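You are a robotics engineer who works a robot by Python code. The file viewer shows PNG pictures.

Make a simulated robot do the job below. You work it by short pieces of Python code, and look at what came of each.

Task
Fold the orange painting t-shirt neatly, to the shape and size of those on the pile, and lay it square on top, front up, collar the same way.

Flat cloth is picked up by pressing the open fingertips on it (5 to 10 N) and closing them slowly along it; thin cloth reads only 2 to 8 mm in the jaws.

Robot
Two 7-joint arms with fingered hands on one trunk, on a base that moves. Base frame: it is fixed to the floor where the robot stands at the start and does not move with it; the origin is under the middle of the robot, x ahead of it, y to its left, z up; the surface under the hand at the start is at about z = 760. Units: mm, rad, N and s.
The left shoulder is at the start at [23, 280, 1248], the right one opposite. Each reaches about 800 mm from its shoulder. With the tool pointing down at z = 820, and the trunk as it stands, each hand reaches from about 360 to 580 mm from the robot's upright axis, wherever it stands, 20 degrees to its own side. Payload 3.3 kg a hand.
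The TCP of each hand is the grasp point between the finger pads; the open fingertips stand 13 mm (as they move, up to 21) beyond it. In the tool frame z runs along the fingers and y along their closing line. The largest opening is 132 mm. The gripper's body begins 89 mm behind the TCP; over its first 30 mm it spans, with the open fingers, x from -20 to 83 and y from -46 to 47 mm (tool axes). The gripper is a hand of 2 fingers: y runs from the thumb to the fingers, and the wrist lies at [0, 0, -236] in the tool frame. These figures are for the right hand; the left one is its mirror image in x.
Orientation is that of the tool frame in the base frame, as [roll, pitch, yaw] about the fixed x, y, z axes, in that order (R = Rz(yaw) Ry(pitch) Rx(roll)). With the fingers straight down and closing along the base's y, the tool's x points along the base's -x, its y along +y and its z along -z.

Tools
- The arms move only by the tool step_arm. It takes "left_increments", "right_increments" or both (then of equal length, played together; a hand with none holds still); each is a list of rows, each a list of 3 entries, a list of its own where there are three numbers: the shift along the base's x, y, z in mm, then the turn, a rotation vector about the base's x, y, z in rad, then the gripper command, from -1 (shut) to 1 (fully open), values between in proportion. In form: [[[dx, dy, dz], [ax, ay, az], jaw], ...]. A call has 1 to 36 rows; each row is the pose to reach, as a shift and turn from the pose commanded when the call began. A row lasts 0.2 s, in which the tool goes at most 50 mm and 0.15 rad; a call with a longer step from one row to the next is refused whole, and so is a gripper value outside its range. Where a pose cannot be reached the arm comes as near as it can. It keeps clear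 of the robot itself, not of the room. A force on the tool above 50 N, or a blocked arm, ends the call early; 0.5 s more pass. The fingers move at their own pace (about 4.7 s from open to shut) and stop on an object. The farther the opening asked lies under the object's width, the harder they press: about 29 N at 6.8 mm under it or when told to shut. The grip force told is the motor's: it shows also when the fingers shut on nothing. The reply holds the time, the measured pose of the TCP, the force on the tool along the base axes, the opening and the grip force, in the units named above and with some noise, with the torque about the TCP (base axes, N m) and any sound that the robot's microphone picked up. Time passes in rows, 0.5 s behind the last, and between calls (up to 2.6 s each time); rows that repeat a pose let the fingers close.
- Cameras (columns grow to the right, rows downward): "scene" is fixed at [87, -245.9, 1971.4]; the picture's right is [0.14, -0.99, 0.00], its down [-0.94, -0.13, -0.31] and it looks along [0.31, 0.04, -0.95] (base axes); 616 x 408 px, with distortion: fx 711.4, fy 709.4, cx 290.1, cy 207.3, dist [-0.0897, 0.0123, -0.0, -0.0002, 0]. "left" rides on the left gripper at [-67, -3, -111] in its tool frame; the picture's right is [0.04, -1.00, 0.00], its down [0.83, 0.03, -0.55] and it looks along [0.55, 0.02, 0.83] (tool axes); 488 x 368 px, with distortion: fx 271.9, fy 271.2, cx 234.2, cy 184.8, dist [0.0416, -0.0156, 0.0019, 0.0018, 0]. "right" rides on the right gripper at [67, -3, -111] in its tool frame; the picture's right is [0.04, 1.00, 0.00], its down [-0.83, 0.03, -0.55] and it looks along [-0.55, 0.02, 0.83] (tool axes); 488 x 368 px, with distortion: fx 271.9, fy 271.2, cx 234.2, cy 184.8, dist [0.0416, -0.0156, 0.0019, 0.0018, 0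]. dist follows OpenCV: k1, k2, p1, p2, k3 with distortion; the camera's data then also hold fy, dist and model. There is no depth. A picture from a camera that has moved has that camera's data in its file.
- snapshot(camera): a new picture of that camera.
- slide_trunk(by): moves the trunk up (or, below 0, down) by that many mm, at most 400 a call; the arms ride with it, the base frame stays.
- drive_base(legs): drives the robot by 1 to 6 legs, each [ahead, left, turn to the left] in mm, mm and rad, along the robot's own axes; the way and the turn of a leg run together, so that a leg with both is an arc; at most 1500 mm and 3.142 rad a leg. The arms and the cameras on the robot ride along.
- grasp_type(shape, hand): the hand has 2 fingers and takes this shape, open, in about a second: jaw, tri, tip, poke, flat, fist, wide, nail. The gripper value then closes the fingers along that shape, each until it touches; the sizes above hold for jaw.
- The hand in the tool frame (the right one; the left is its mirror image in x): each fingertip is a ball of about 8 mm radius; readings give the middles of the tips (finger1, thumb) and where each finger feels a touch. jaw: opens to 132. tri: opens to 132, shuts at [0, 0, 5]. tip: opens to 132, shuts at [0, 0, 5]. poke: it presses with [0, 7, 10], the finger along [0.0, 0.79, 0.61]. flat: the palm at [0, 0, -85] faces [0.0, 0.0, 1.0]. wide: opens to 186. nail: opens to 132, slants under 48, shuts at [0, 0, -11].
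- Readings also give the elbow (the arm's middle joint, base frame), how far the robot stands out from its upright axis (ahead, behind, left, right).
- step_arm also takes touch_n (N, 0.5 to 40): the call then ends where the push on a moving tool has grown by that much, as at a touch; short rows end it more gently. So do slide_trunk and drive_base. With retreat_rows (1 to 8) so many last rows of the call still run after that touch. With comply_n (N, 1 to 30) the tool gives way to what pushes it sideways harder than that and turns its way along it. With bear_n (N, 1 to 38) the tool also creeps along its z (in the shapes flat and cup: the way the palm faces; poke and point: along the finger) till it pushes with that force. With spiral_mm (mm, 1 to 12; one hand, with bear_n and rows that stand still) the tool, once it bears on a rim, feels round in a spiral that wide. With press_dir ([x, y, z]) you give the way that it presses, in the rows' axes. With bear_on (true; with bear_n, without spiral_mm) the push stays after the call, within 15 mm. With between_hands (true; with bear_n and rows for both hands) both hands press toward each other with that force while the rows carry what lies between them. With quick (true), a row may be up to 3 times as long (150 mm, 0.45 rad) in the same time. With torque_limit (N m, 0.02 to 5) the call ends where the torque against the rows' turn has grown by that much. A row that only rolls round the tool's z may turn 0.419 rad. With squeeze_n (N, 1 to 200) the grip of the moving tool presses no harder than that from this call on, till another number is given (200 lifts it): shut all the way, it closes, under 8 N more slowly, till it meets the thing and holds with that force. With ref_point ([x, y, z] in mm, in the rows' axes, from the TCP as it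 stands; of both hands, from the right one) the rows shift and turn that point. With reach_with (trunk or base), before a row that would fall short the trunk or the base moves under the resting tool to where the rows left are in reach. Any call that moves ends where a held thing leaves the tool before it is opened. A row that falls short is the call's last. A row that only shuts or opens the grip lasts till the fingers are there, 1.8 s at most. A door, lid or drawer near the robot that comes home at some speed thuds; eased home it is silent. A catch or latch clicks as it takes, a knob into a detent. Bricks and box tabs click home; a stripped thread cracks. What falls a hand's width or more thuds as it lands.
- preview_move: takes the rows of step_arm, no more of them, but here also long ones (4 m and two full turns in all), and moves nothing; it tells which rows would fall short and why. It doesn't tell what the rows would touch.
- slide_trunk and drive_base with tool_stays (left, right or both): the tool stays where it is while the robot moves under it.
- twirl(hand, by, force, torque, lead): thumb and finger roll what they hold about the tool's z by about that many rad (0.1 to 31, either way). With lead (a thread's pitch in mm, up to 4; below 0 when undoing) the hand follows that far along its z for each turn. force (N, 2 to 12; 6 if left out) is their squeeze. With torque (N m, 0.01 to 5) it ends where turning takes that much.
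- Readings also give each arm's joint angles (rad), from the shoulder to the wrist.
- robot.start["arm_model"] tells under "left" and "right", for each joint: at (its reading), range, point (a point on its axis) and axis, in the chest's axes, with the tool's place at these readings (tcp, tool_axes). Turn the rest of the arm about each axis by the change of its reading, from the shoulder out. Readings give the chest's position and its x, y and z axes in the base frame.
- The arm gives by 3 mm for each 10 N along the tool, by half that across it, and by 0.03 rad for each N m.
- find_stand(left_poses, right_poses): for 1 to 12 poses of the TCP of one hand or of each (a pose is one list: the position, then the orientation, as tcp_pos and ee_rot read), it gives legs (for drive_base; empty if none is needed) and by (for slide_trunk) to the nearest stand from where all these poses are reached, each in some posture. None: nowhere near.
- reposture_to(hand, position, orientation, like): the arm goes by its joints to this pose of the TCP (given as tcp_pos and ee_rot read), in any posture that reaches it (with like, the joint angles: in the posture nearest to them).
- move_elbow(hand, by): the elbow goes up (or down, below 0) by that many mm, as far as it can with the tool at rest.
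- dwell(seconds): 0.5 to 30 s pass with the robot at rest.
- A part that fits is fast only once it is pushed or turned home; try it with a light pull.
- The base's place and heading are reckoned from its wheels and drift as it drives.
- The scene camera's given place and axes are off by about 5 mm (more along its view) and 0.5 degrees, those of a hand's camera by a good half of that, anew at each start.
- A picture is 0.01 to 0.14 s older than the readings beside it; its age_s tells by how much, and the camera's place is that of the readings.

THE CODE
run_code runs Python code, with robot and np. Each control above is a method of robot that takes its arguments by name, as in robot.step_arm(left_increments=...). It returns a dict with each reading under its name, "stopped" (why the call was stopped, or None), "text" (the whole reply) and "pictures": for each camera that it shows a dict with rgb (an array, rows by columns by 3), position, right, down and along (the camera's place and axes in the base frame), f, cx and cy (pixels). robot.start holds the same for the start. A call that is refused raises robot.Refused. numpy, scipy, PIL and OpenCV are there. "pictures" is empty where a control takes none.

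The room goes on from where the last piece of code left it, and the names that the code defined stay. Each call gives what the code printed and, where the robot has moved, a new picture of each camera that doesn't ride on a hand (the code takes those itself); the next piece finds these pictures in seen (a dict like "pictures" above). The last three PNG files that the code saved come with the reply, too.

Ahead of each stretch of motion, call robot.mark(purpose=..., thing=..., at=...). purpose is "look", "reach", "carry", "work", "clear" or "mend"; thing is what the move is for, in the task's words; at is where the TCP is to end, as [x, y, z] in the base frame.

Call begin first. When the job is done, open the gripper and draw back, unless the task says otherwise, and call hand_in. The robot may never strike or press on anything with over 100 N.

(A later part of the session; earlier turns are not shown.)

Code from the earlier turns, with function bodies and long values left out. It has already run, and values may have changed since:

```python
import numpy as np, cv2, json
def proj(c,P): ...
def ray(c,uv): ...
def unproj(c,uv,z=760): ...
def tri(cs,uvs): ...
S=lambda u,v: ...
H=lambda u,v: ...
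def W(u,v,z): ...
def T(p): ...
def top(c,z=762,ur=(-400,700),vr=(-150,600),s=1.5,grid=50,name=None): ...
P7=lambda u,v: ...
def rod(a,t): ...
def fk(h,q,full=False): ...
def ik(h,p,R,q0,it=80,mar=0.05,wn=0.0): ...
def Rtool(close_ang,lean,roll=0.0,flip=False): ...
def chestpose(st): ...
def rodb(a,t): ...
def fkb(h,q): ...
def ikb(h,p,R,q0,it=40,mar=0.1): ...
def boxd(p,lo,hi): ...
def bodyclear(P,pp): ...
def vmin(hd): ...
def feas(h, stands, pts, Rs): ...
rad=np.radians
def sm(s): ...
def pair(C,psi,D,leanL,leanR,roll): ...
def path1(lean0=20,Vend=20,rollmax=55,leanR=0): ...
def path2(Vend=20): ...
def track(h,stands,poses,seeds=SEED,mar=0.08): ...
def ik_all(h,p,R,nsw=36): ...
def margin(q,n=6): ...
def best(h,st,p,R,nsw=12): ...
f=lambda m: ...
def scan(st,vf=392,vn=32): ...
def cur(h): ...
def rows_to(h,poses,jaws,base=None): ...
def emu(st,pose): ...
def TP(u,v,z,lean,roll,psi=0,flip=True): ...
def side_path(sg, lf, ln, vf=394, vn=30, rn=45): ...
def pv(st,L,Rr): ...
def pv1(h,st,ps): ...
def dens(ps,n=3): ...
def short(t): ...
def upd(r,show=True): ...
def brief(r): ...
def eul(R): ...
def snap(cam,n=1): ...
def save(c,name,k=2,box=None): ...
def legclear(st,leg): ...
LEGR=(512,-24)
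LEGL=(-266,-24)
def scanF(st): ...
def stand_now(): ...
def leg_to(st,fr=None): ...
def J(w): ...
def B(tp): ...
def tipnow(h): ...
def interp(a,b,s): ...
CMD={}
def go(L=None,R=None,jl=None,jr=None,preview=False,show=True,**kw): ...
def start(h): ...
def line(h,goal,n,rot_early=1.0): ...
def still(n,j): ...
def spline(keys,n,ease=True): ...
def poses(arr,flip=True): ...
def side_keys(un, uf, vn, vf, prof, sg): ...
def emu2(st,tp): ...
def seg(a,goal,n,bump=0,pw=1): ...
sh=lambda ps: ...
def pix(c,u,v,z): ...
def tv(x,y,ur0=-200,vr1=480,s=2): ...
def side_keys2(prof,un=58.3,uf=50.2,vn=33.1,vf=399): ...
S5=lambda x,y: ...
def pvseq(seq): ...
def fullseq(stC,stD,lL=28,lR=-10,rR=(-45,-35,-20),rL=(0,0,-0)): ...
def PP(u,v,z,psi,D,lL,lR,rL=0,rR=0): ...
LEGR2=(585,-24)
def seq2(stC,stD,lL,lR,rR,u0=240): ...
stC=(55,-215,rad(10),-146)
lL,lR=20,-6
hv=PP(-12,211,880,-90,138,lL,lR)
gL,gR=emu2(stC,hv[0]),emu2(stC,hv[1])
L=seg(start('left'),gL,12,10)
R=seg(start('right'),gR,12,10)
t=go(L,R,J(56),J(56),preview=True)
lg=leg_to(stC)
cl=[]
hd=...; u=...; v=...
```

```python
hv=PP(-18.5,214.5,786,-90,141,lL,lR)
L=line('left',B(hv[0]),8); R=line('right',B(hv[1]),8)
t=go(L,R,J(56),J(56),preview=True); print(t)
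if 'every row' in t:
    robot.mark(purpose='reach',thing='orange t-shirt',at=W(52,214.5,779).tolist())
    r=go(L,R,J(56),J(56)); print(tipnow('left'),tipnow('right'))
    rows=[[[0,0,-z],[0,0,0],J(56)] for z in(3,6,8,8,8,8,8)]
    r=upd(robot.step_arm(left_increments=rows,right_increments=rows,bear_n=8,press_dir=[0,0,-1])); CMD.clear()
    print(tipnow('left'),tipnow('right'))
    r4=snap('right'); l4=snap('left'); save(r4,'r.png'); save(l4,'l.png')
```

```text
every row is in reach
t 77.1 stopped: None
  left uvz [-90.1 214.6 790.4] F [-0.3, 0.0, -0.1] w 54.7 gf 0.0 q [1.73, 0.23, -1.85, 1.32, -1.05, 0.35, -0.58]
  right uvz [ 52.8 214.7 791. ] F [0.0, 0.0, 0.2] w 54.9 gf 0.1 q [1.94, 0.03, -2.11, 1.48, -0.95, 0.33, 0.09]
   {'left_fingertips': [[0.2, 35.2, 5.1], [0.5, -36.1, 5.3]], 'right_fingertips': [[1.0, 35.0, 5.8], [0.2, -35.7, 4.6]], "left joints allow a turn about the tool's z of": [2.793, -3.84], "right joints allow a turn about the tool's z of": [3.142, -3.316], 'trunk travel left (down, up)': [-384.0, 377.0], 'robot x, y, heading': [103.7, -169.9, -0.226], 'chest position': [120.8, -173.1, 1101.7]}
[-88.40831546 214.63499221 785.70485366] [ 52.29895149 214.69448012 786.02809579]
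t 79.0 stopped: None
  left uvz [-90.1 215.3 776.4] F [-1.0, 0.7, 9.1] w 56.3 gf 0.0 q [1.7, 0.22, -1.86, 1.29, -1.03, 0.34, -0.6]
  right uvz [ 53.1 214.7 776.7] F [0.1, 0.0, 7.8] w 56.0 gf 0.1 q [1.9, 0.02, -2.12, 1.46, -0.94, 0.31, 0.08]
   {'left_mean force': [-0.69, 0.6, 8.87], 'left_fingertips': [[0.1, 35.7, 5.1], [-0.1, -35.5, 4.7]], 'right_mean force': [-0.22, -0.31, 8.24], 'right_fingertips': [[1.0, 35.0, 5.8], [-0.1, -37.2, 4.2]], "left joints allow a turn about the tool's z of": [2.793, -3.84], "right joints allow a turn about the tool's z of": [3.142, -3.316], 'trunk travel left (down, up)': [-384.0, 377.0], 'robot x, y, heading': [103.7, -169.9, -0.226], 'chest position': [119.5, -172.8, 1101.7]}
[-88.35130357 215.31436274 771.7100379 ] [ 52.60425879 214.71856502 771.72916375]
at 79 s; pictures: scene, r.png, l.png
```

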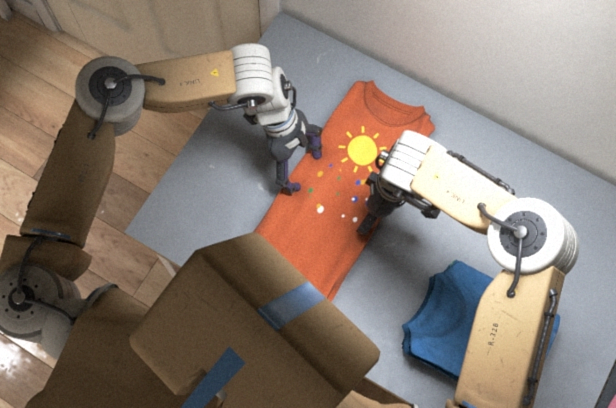

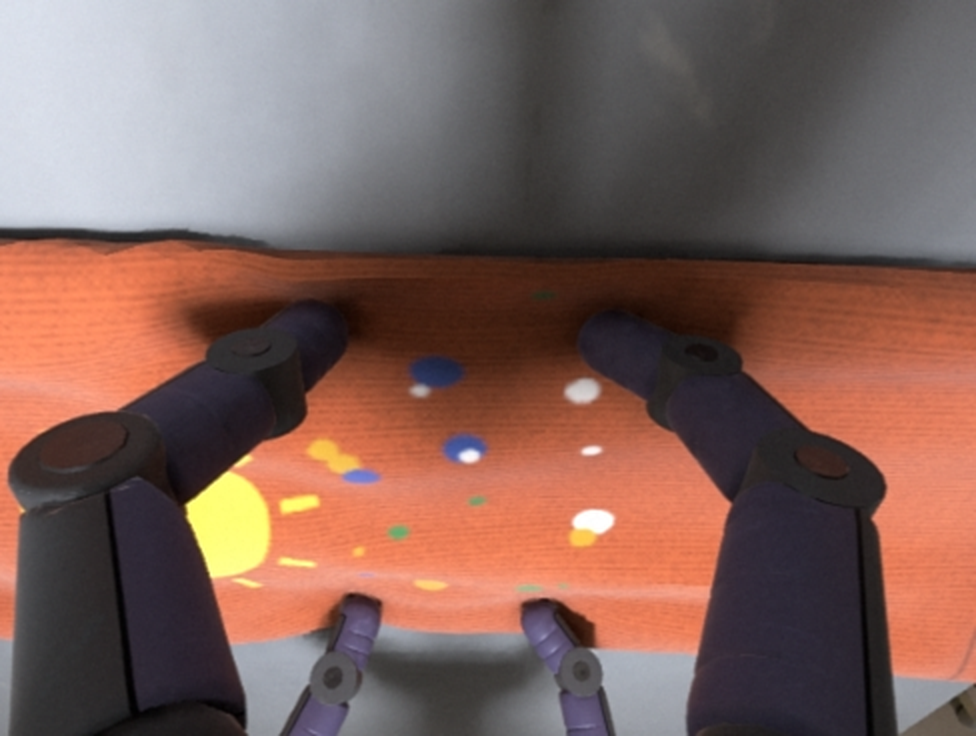

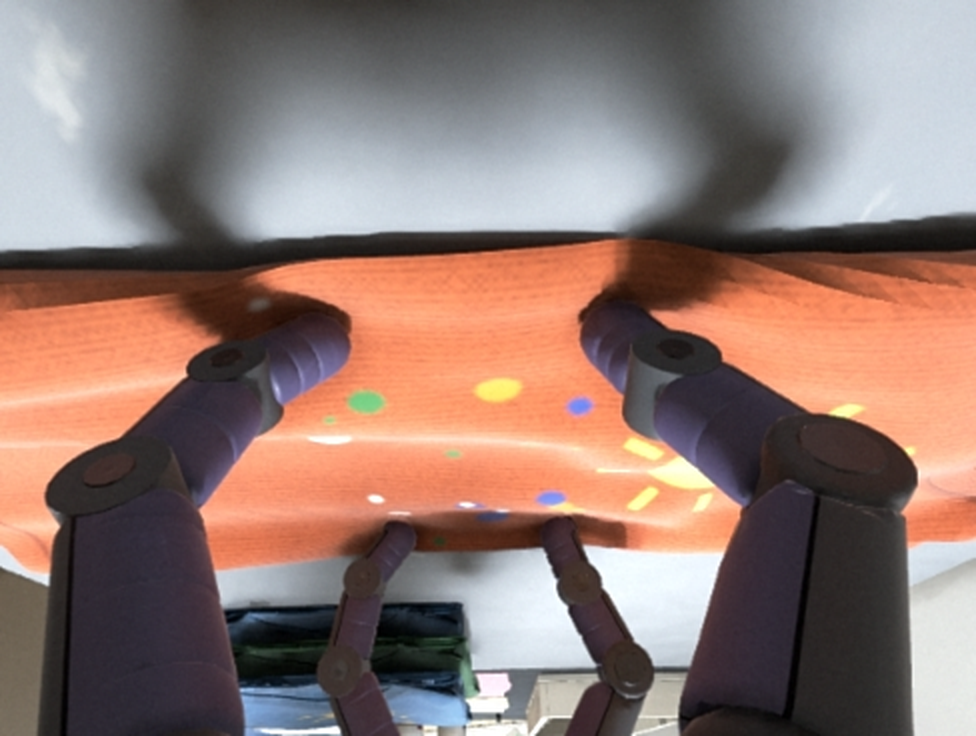

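```python
robot.mark(purpose='work',thing='orange t-shirt',at=cur('right')[0].tolist())
js=[J(w) for w in np.linspace(52,0,13)]+[-1]*2
r=upd(robot.step_arm(left_increments=still(0,js),right_increments=still(0,js),bear_n=8,press_dir=[0,0,-1])); CMD.clear()
print(tipnow('left'),tipnow('right'))
r4=snap('right'); l4=snap('left'); save(r4,'r.png'); save(l4,'l.png'); sc15=snap('scene',3); top(sc15,771,ur=(-200,200),vr=(-60,480),s=2,grid=25,name='s.png')
```

```text
t 88.6 stopped: None
  left uvz [-89.9 215.2 774.7] F [-0.8, -0.4, 8.2] w 11.4 gf 29.1 q [1.69, 0.23, -1.86, 1.3, -1.03, 0.33, -0.6]
  right uvz [ 53.2 215.  774.6] F [2.2, -0.8, 7.9] w 13.8 gf 29.3 q [1.89, 0.02, -2.12, 1.47, -0.94, 0.3, 0.08]
   {'left_mean force': [0.17, 0.42, 7.78], 'left_fingertips': [[-0.2, 7.9, 2.6], [-0.5, -10.6, 2.8]], 'right_mean force': [0.07, -0.33, 7.4], 'right_fingertips': [[0.4, 8.4, 1.7], [0.1, -9.7, 2.1]], "left joints allow a turn about the tool's z of": [2.793, -3.84], "right joints allow a turn about the tool's z of": [3.142, -3.316], 'trunk travel left (down, up)': [-384.0, 377.0], 'robot x, y, heading': [103.7, -169.9, -0.226], 'chest position': [119.7, -173.0, 1101.8]}
[-88.18125716 215.18730437 770.01010529] [ 52.71071856 215.00616533 769.62931518]
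at 90 s; pictures: scene, r.png, l.png, s.png
```

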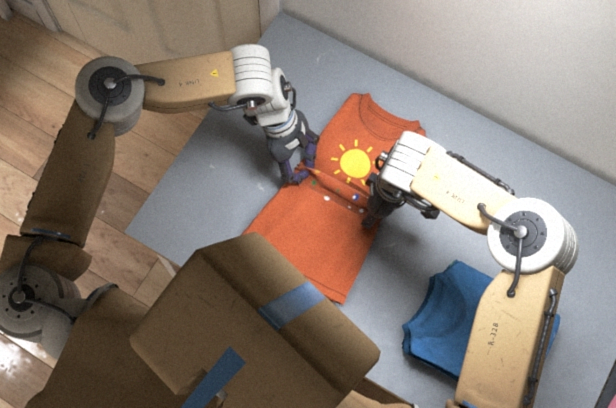

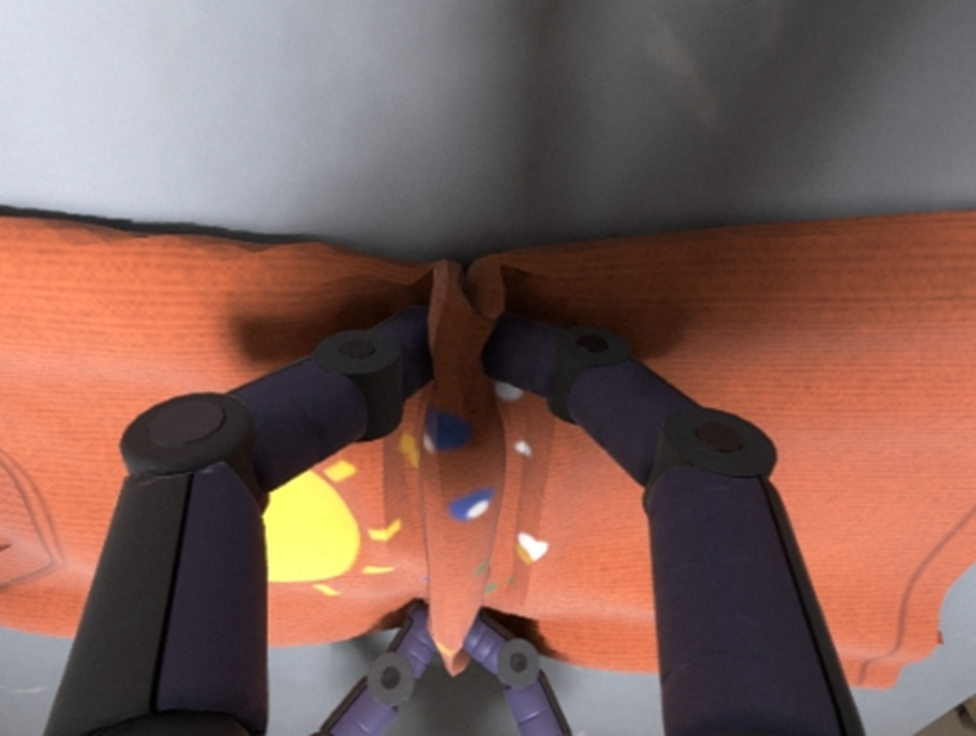

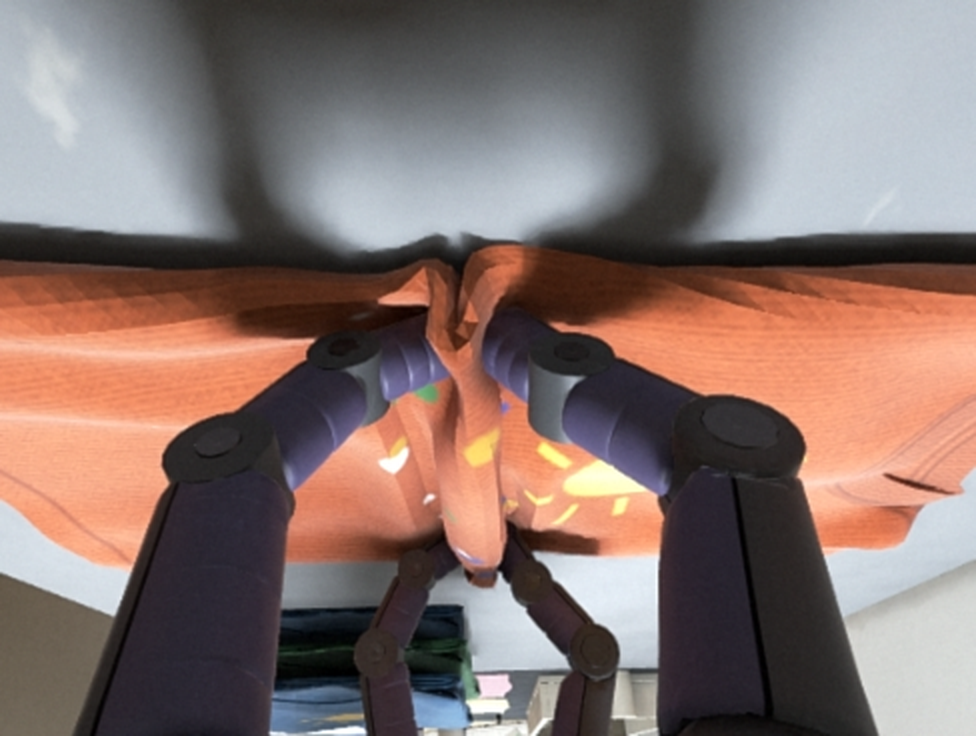

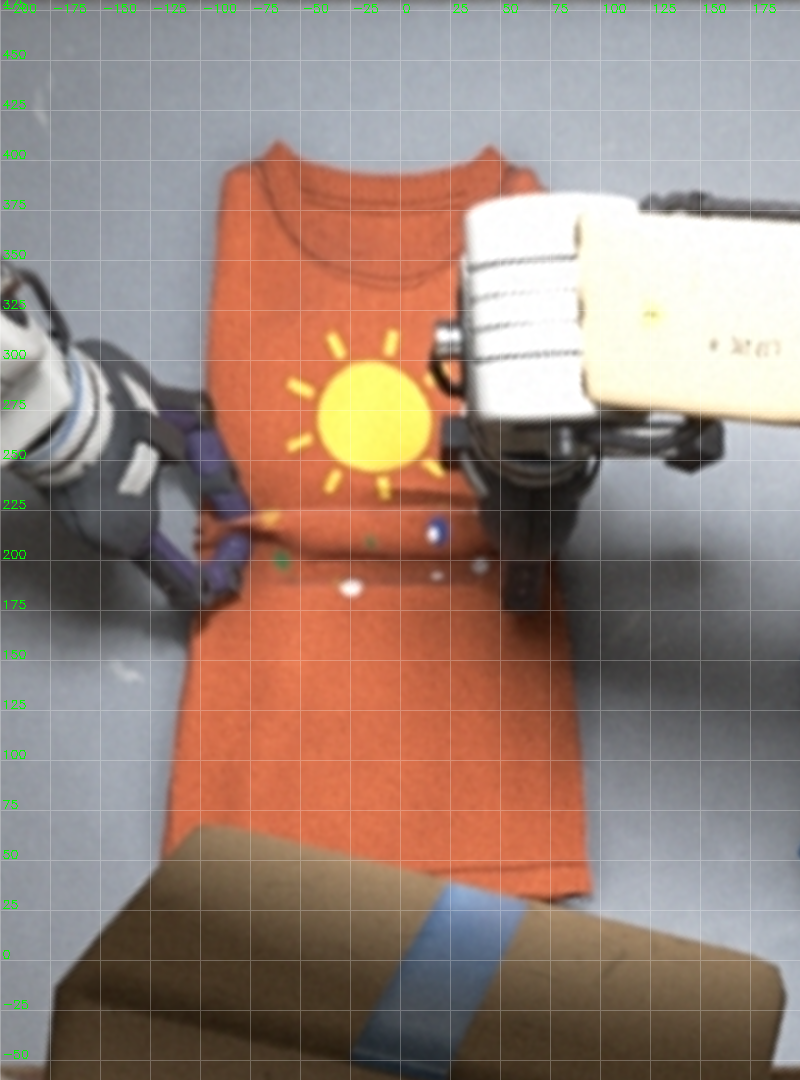

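```python
D3=93; here=stand_now(); stD=(500,-355,rad(20),here[3])
def seq3(stC,stD,lL,lR,rR,D=D3,u0=240):
    return [(stC,PP(-18.5,215,777,-90,D,lL,lR)),(stC,PP(-18.5,215,880,-90,D,lL,lR)),(stC,PP(-18.5,215,995,-90,D,lL,lR)),
      (stD,PP(u0-15,112,1005,0,D,lL,lR,0,rR[0])),(stD,PP(u0,105,985,0,D,lL,lR,0,rR[0])),(stD,PP(320,105,905,0,D,lL,lR,0,rR[1])),(stD,PP(410,100,830,0,D,lL,lR,0,rR[2])),(stD,PP(425,100,890,0,D,lL,lR,5,rR[2]))]
for a,b in((20,-6),(20,-10),(25,-8)):
    for st in(stD,(490,-350,rad(15),here[3]),(520,-355,rad(20),here[3])):
        print(a,b,np.round(st,2),pvseq(seq3(here,st,a,b,(-45,-35,-20))))
save(sc15,'s.png',6,(240,80,440,310))
top(r4,768,ur=(-150,130),vr=(0,430),s=2,grid=25,name='t_r.png')
```

```text
20 -6 [ 5.000e+02 -3.550e+02  3.500e-01 -1.454e+02] everyok
20 -6 [ 4.900e+02 -3.500e+02  2.600e-01 -1.454e+02] right[4|the arm would meet|3.0]
20 -6 [ 5.200e+02 -3.550e+02  3.500e-01 -1.454e+02] everyok
20 -10 [ 5.000e+02 -3.550e+02  3.500e-01 -1.454e+02] everyok
20 -10 [ 4.900e+02 -3.500e+02  2.600e-01 -1.454e+02] right[4|the arm is stretch|10.0]
20 -10 [ 5.200e+02 -3.550e+02  3.500e-01 -1.454e+02] right[4|the arm is stretch|7.0]
25 -8 [ 5.000e+02 -3.550e+02  3.500e-01 -1.454e+02] everyok
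25 -8 [ 4.900e+02 -3.500e+02  2.600e-01 -1.454e+02] right[4|the arm would meet|6.0]
25 -8 [ 5.200e+02 -3.550e+02  3.500e-01 -1.454e+02] right[4|the arm would meet|4.0]
at 91 s; pictures: scene, s.png, t_r.png
```

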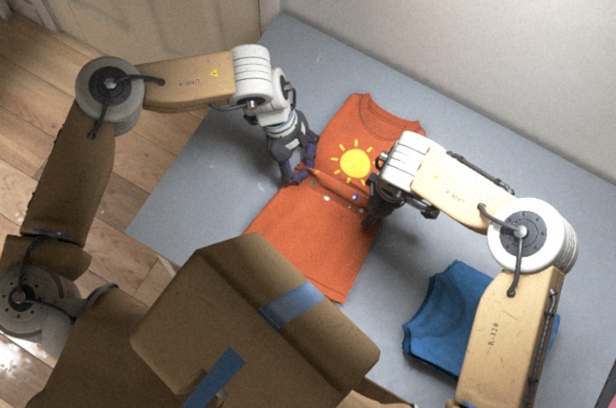

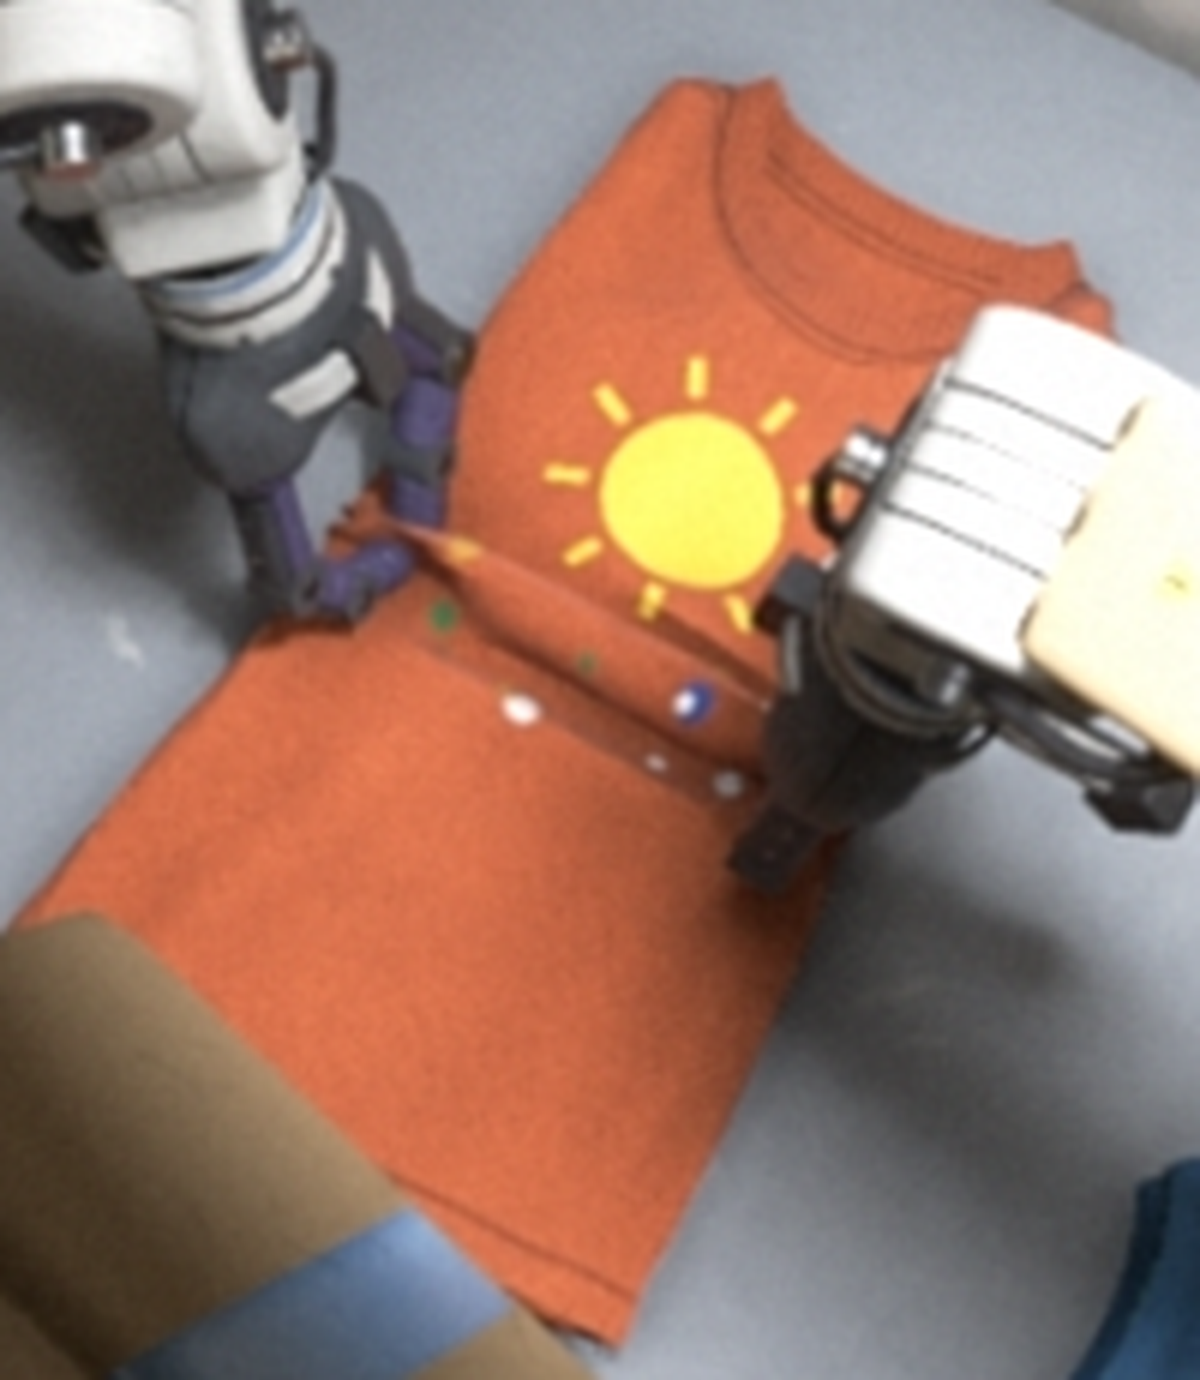

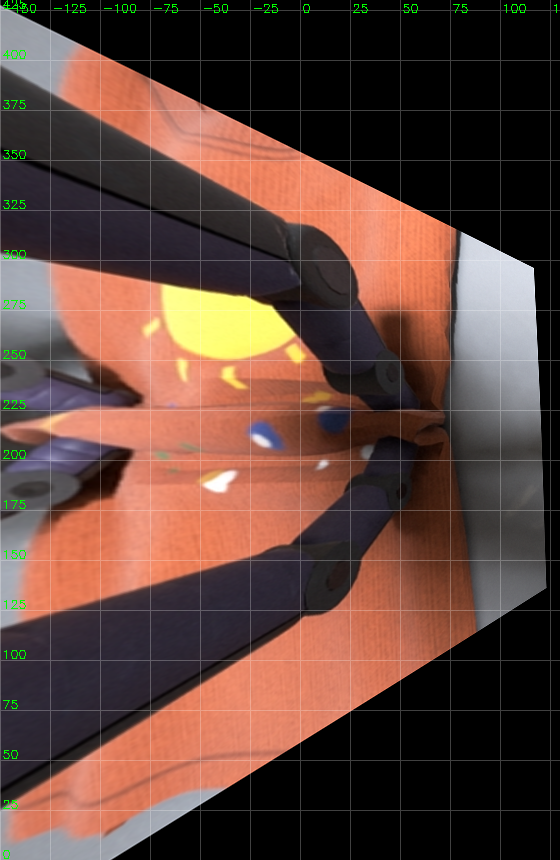

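```python
keys=[(774,141,0),(778,141,0),(780,141,18),(782,141,27),(784,141,27),(785,135,27),(785,117,27),(784,99,27),(781,93,27),(777,93,27)]
ps=[PP(-18,215,z,-90,D,lL,lR) for z,D,w in keys]; js=[J(w) for z,D,w in keys]
L=[B(p[0]) for p in ps]; R=[B(p[1]) for p in ps]
t=go(L,R,js,js,preview=True); print(t)
if 'every row' in t:
    robot.mark(purpose='mend',thing='orange t-shirt',at=R[-1][0].tolist())
    r=go(L,R,js,js); print(tipnow('left'),tipnow('right'))
    r4=snap('right'); l4=snap('left'); save(r4,'r.png'); save(l4,'l.png'); sc15=snap('scene',3); top(sc15,771,ur=(-200,200),vr=(-60,480),s=2,grid=25,name='s.png')
```

```text
every row is in reach
t 93.1 stopped: None
  left uvz [-66.2 214.2 779. ] F [0.1, 0.3, 1.6] w 27.3 gf 0.1 q [1.7, 0.16, -1.84, 1.27, -1.05, 0.32, -0.55]
  right uvz [ 28.6 214.5 779.4] F [0.2, -0.1, 1.0] w 27.6 gf 0.1 q [1.89, -0.07, -2.11, 1.35, -0.97, 0.37, 0.07]
   {'left_fingertips': [[-0.3, 22.0, 4.9], [-0.2, -21.5, 4.0]], 'right_fingertips': [[-0.4, 21.7, 4.7], [0.0, -22.5, 5.1]], "left joints allow a turn about the tool's z of": [2.967, -3.84], "right joints allow a turn about the tool's z of": [3.142, -3.316], 'trunk travel left (down, up)': [-384.0, 377.0], 'robot x, y, heading': [103.7, -169.9, -0.226], 'chest position': [120.6, -173.1, 1101.7]}
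[-64.50207812 214.2240611  774.28960137] [ 28.08528577 214.49467007 774.42409893]
at 93 s; pictures: scene, r.png, l.png, s.png
```

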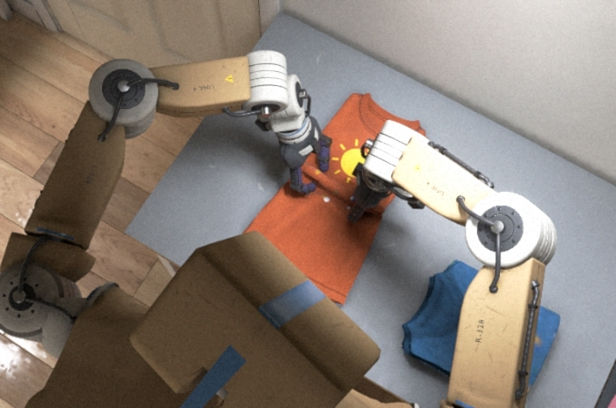

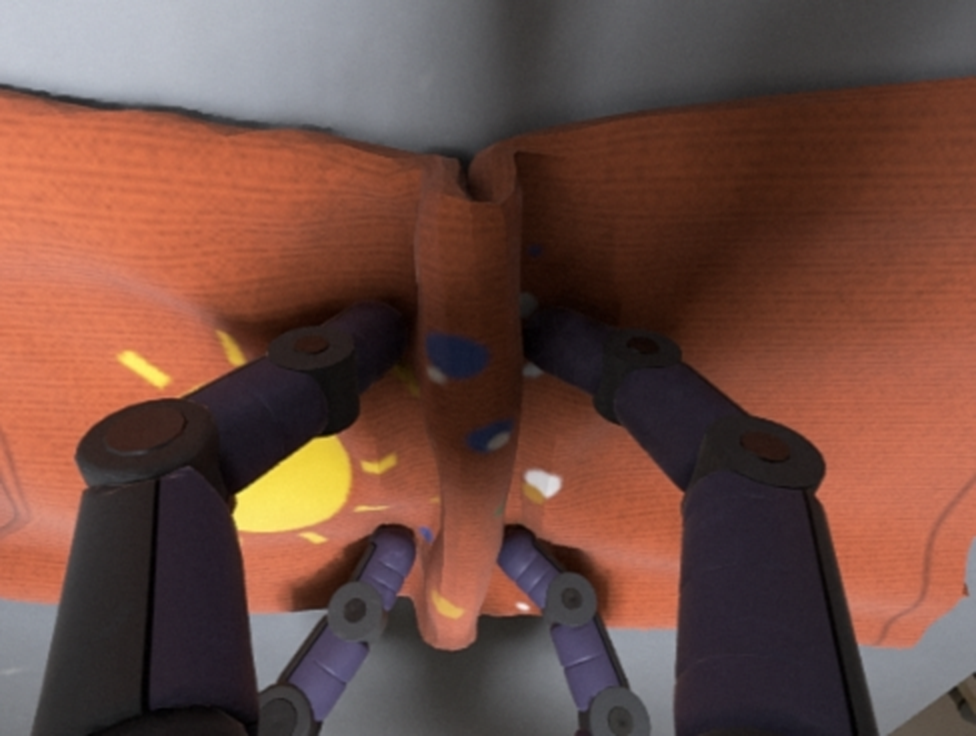

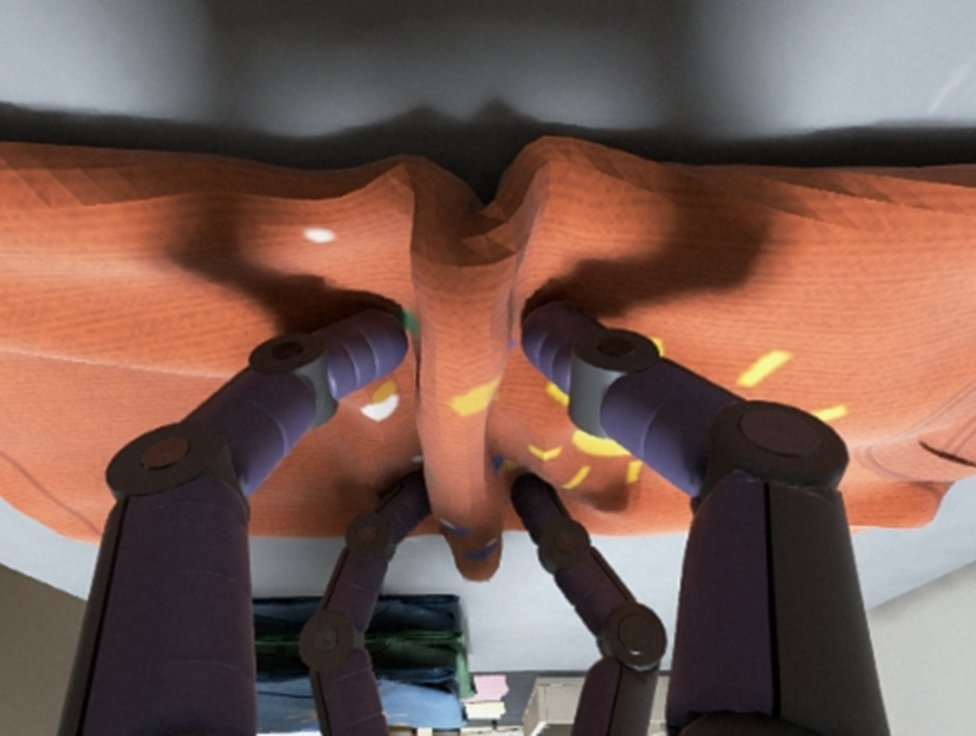

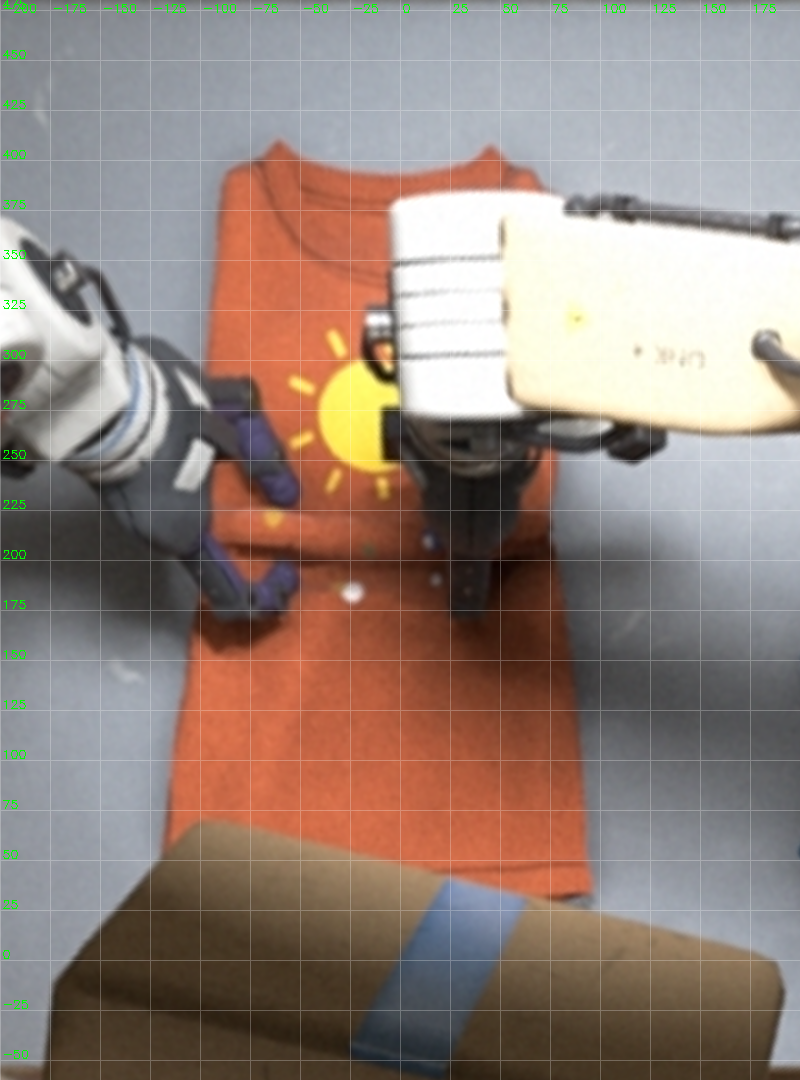

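```python
robot.mark(purpose='mend',thing='orange t-shirt',at=W(28,215,775).tolist())
js=[J(27)]*3+[J(w) for w in np.linspace(23,0,7)]+[-1]
r=upd(robot.step_arm(left_increments=still(0,js),right_increments=still(0,js),bear_n=7,press_dir=[0,0,-1])); CMD.clear()
print(tipnow('left'),tipnow('right'))
r4=snap('right'); l4=snap('left'); save(r4,'r.png'); save(l4,'l.png'); sc15=snap('scene',3); top(sc15,771,ur=(-200,200),vr=(-60,480),s=2,grid=25,name='s.png')
```

```text
t 97.0 stopped: None
  left uvz [-66.5 215.  775.2] F [0.7, -0.6, 6.0] w 13.7 gf 29.1 q [1.69, 0.16, -1.84, 1.26, -1.04, 0.32, -0.55]
  right uvz [ 28.7 215.2 775.5] F [1.3, -0.2, 6.7] w 13.8 gf 28.9 q [1.88, -0.07, -2.12, 1.34, -0.96, 0.36, 0.07]
   {'left_mean force': [0.12, 0.13, 5.68], 'left_fingertips': [[0.1, 8.8, 2.4], [-0.4, -10.4, 2.4]], 'right_mean force': [0.43, -0.23, 5.68], 'right_fingertips': [[0.3, 8.9, 1.3], [0.2, -12.0, 2.3]], "left joints allow a turn about the tool's z of": [2.967, -3.84], "right joints allow a turn about the tool's z of": [3.142, -3.316], 'trunk travel left (down, up)': [-384.0, 377.0], 'robot x, y, heading': [103.7, -169.9, -0.226], 'chest position': [120.1, -173.1, 1101.7]}
[-64.81342335 214.97100929 770.48957694] [ 28.21531451 215.20803837 770.52456031]
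at 97 s; pictures: scene, r.png, l.png, s.png
```

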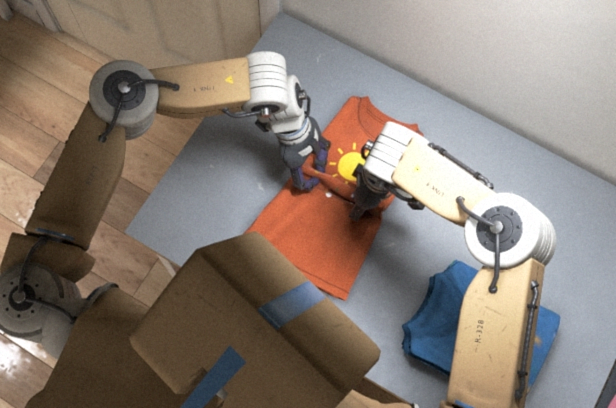

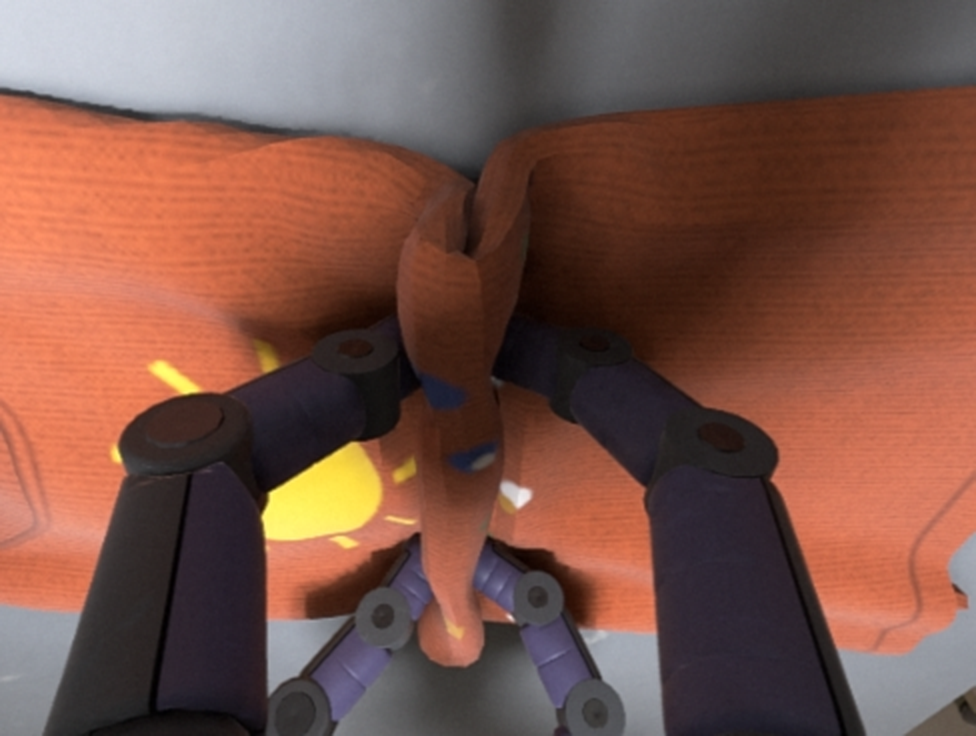

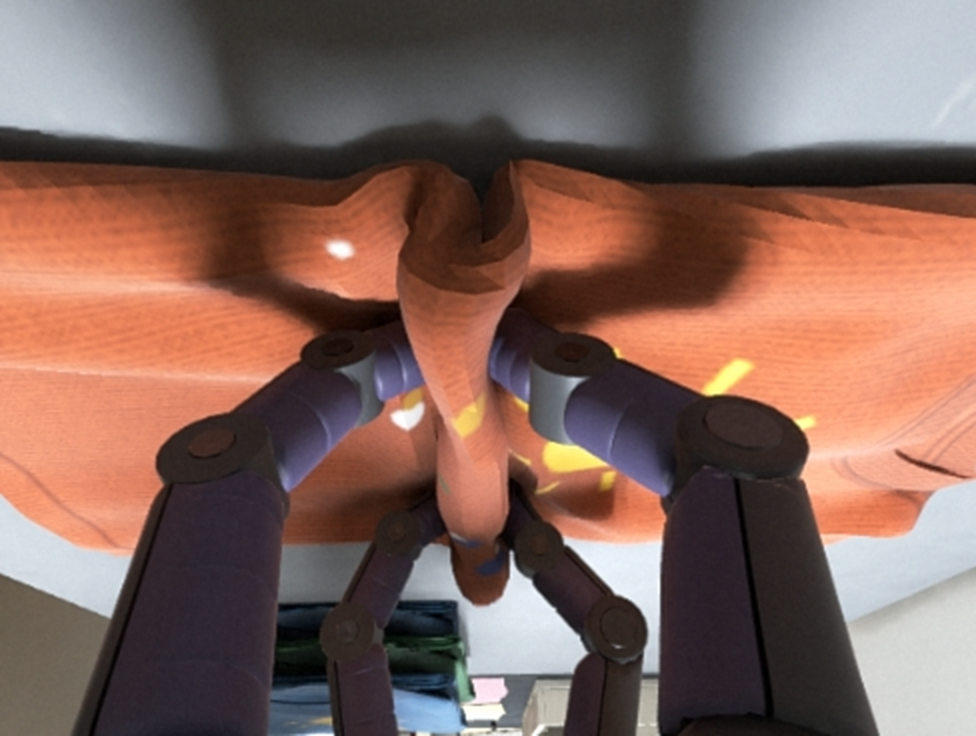

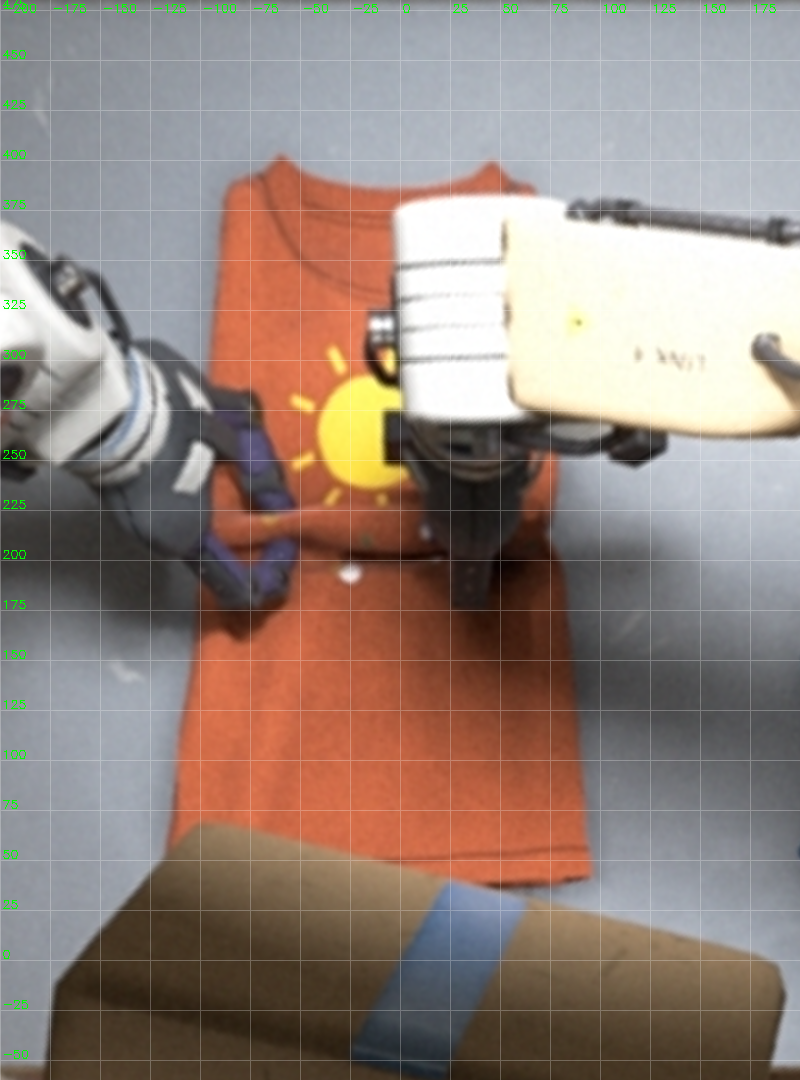

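```python
def pairs(arr): 
    ps=[PP(*a) for a in arr]; return [B(p[0]) for p in ps],[B(p[1]) for p in ps]
L,R=pairs(spline([(-18.3,215,771,-90,93,lL,lR,0,0),(-18.3,215,885,-90,93,lL,lR,0,0)],11))
t=go(L,R,-1,-1,preview=True); print(t)
if 'every row' in t:
    robot.mark(purpose='work',thing='orange t-shirt',at=R[-1][0].tolist())
    r=go(L,R,-1,-1); print(tipnow('left'),tipnow('right'))
    r4=snap('right'); l4=snap('left'); save(r4,'r.png'); save(l4,'l.png'); sc15=snap('scene',3); top(sc15,771,ur=(-200,200),vr=(-60,480),s=2,grid=25,name='s.png')
```

```text
every row is in reach
t 99.6 stopped: None
  left uvz [-66.5 214.3 886.9] F [-0.4, 0.1, -0.6] w 13.7 gf 29.0 q [1.91, 0.18, -1.74, 1.3, -1.21, 0.48, -0.51]
  right uvz [ 28.4 213.9 887.6] F [0.2, -0.1, 0.3] w 13.5 gf 29.6 q [2.11, -0.03, -1.99, 1.38, -1.11, 0.55, 0.06]
   {'left_fingertips': [[0.1, 8.8, 2.4], [-0.4, -10.4, 2.4]], 'right_fingertips': [[-0.1, 9.7, 2.8], [0.2, -12.0, 2.3]], "left joints allow a turn about the tool's z of": [2.967, -3.665], "right joints allow a turn about the tool's z of": [3.142, -3.491], 'trunk travel left (down, up)': [-384.0, 377.0], 'robot x, y, heading': [103.7, -169.9, -0.226], 'chest position': [120.6, -173.0, 1101.7]}
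[-64.81399829 214.28319671 882.20488357] [ 27.87658973 213.91835902 882.62754349]
at 100 s; pictures: scene, r.png, l.png, s.png
```

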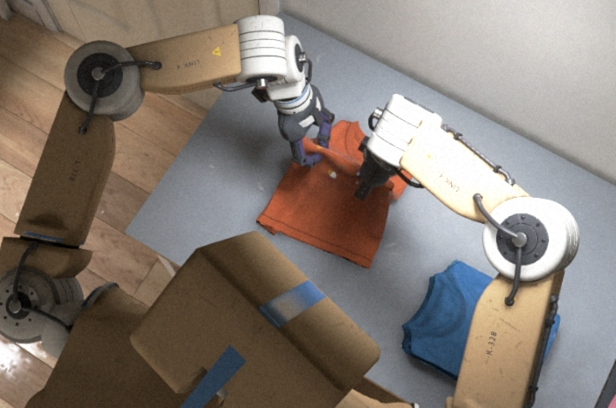

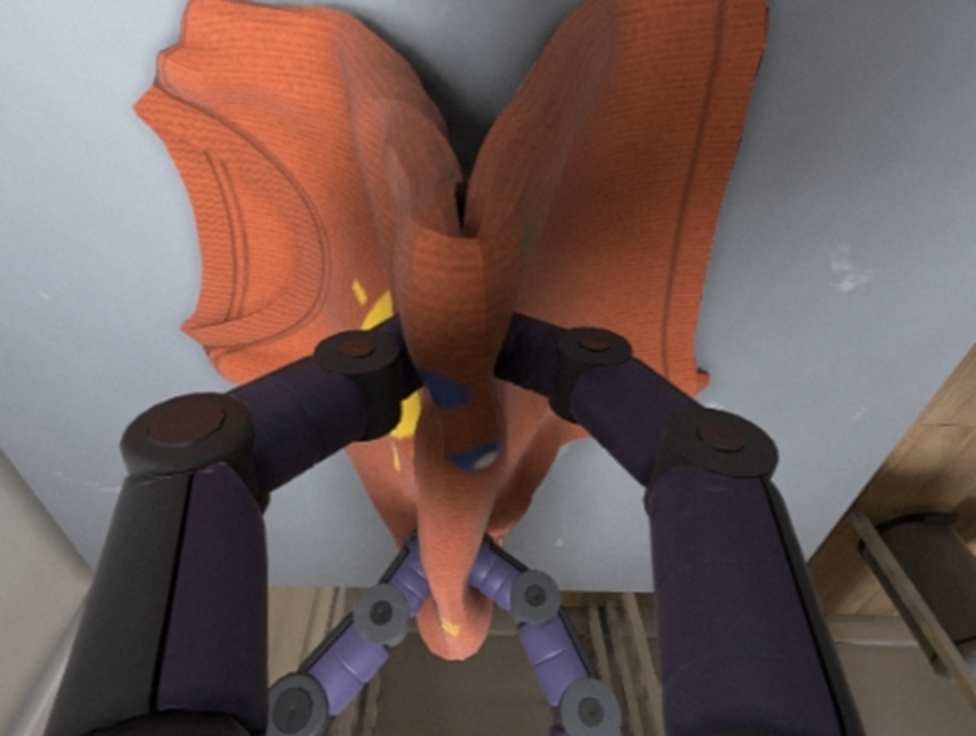

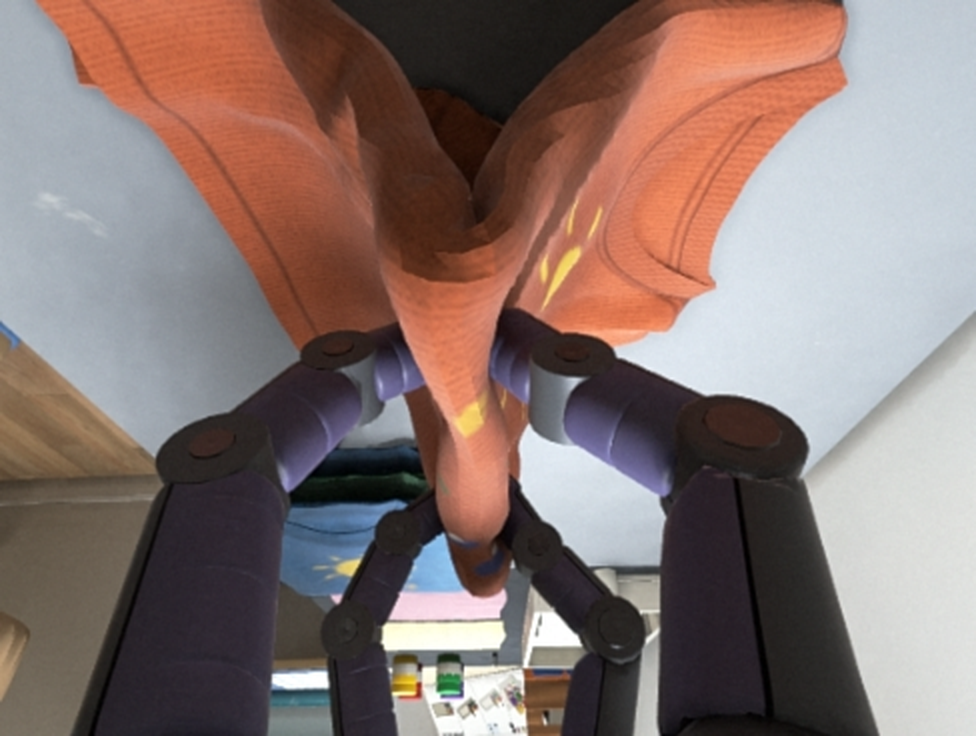

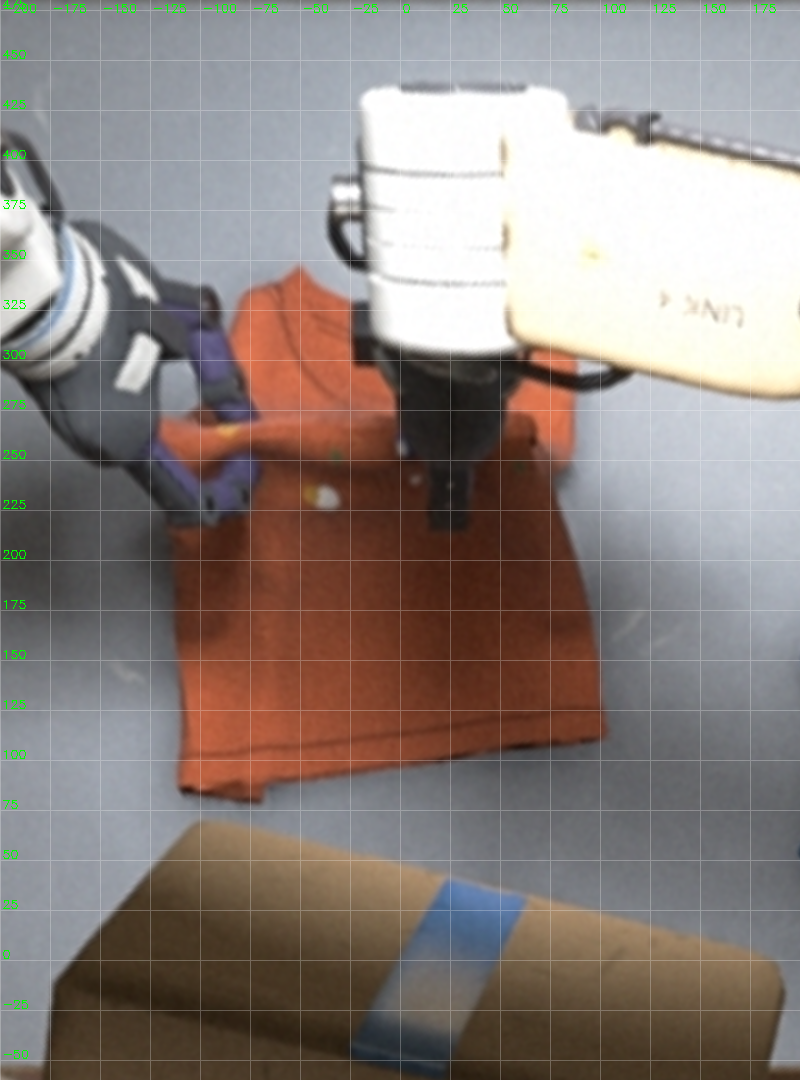

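```python
L,R=pairs(spline([(-18.3,215,885,-90,93,lL,lR,0,0),(-18.3,215,990,-90,93,lL,lR,0,0)],11))
t=go(L,R,-1,-1,preview=True); print(t)
if 'every row' in t:
    robot.mark(purpose='carry',thing='orange t-shirt',at=R[-1][0].tolist())
    r=go(L,R,-1,-1); print(tipnow('left'),tipnow('right'))
    r4=snap('right'); l4=snap('left'); save(r4,'r.png'); save(l4,'l.png'); sc16=snap('scene',4); save(sc16,'s.png',6,(240,60,440,270))
```

```text
every row is in reach
t 103.0 stopped: None
  left uvz [-67.3 215.2 991.8] F [-0.2, 0.1, -0.5] w 13.7 gf 29.0 q [2.19, 0.1, -1.87, 1.17, -1.23, 0.81, -0.52]
  right uvz [ 28.4 215.5 992.5] F [-0.1, 0.1, 0.1] w 13.5 gf 29.7 q [2.34, -0.09, -2.01, 1.2, -1.23, 0.84, -0.08]
   {'left_fingertips': [[0.1, 8.8, 2.4], [-0.4, -10.4, 2.4]], 'right_fingertips': [[-0.1, 9.7, 2.8], [0.2, -12.0, 2.3]], "left joints allow a turn about the tool's z of": [3.142, -3.665], "right joints allow a turn about the tool's z of": [3.142, -3.491], 'trunk travel left (down, up)': [-384.0, 377.0], 'robot x, y, heading': [103.7, -169.9, -0.226], 'chest position': [120.3, -173.0, 1102.6]}
[-65.61050879 215.14085107 987.10488357] [ 27.84561504 215.5336115  987.52754349]
at 104 s; pictures: scene, r.png, l.png, s.png
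```

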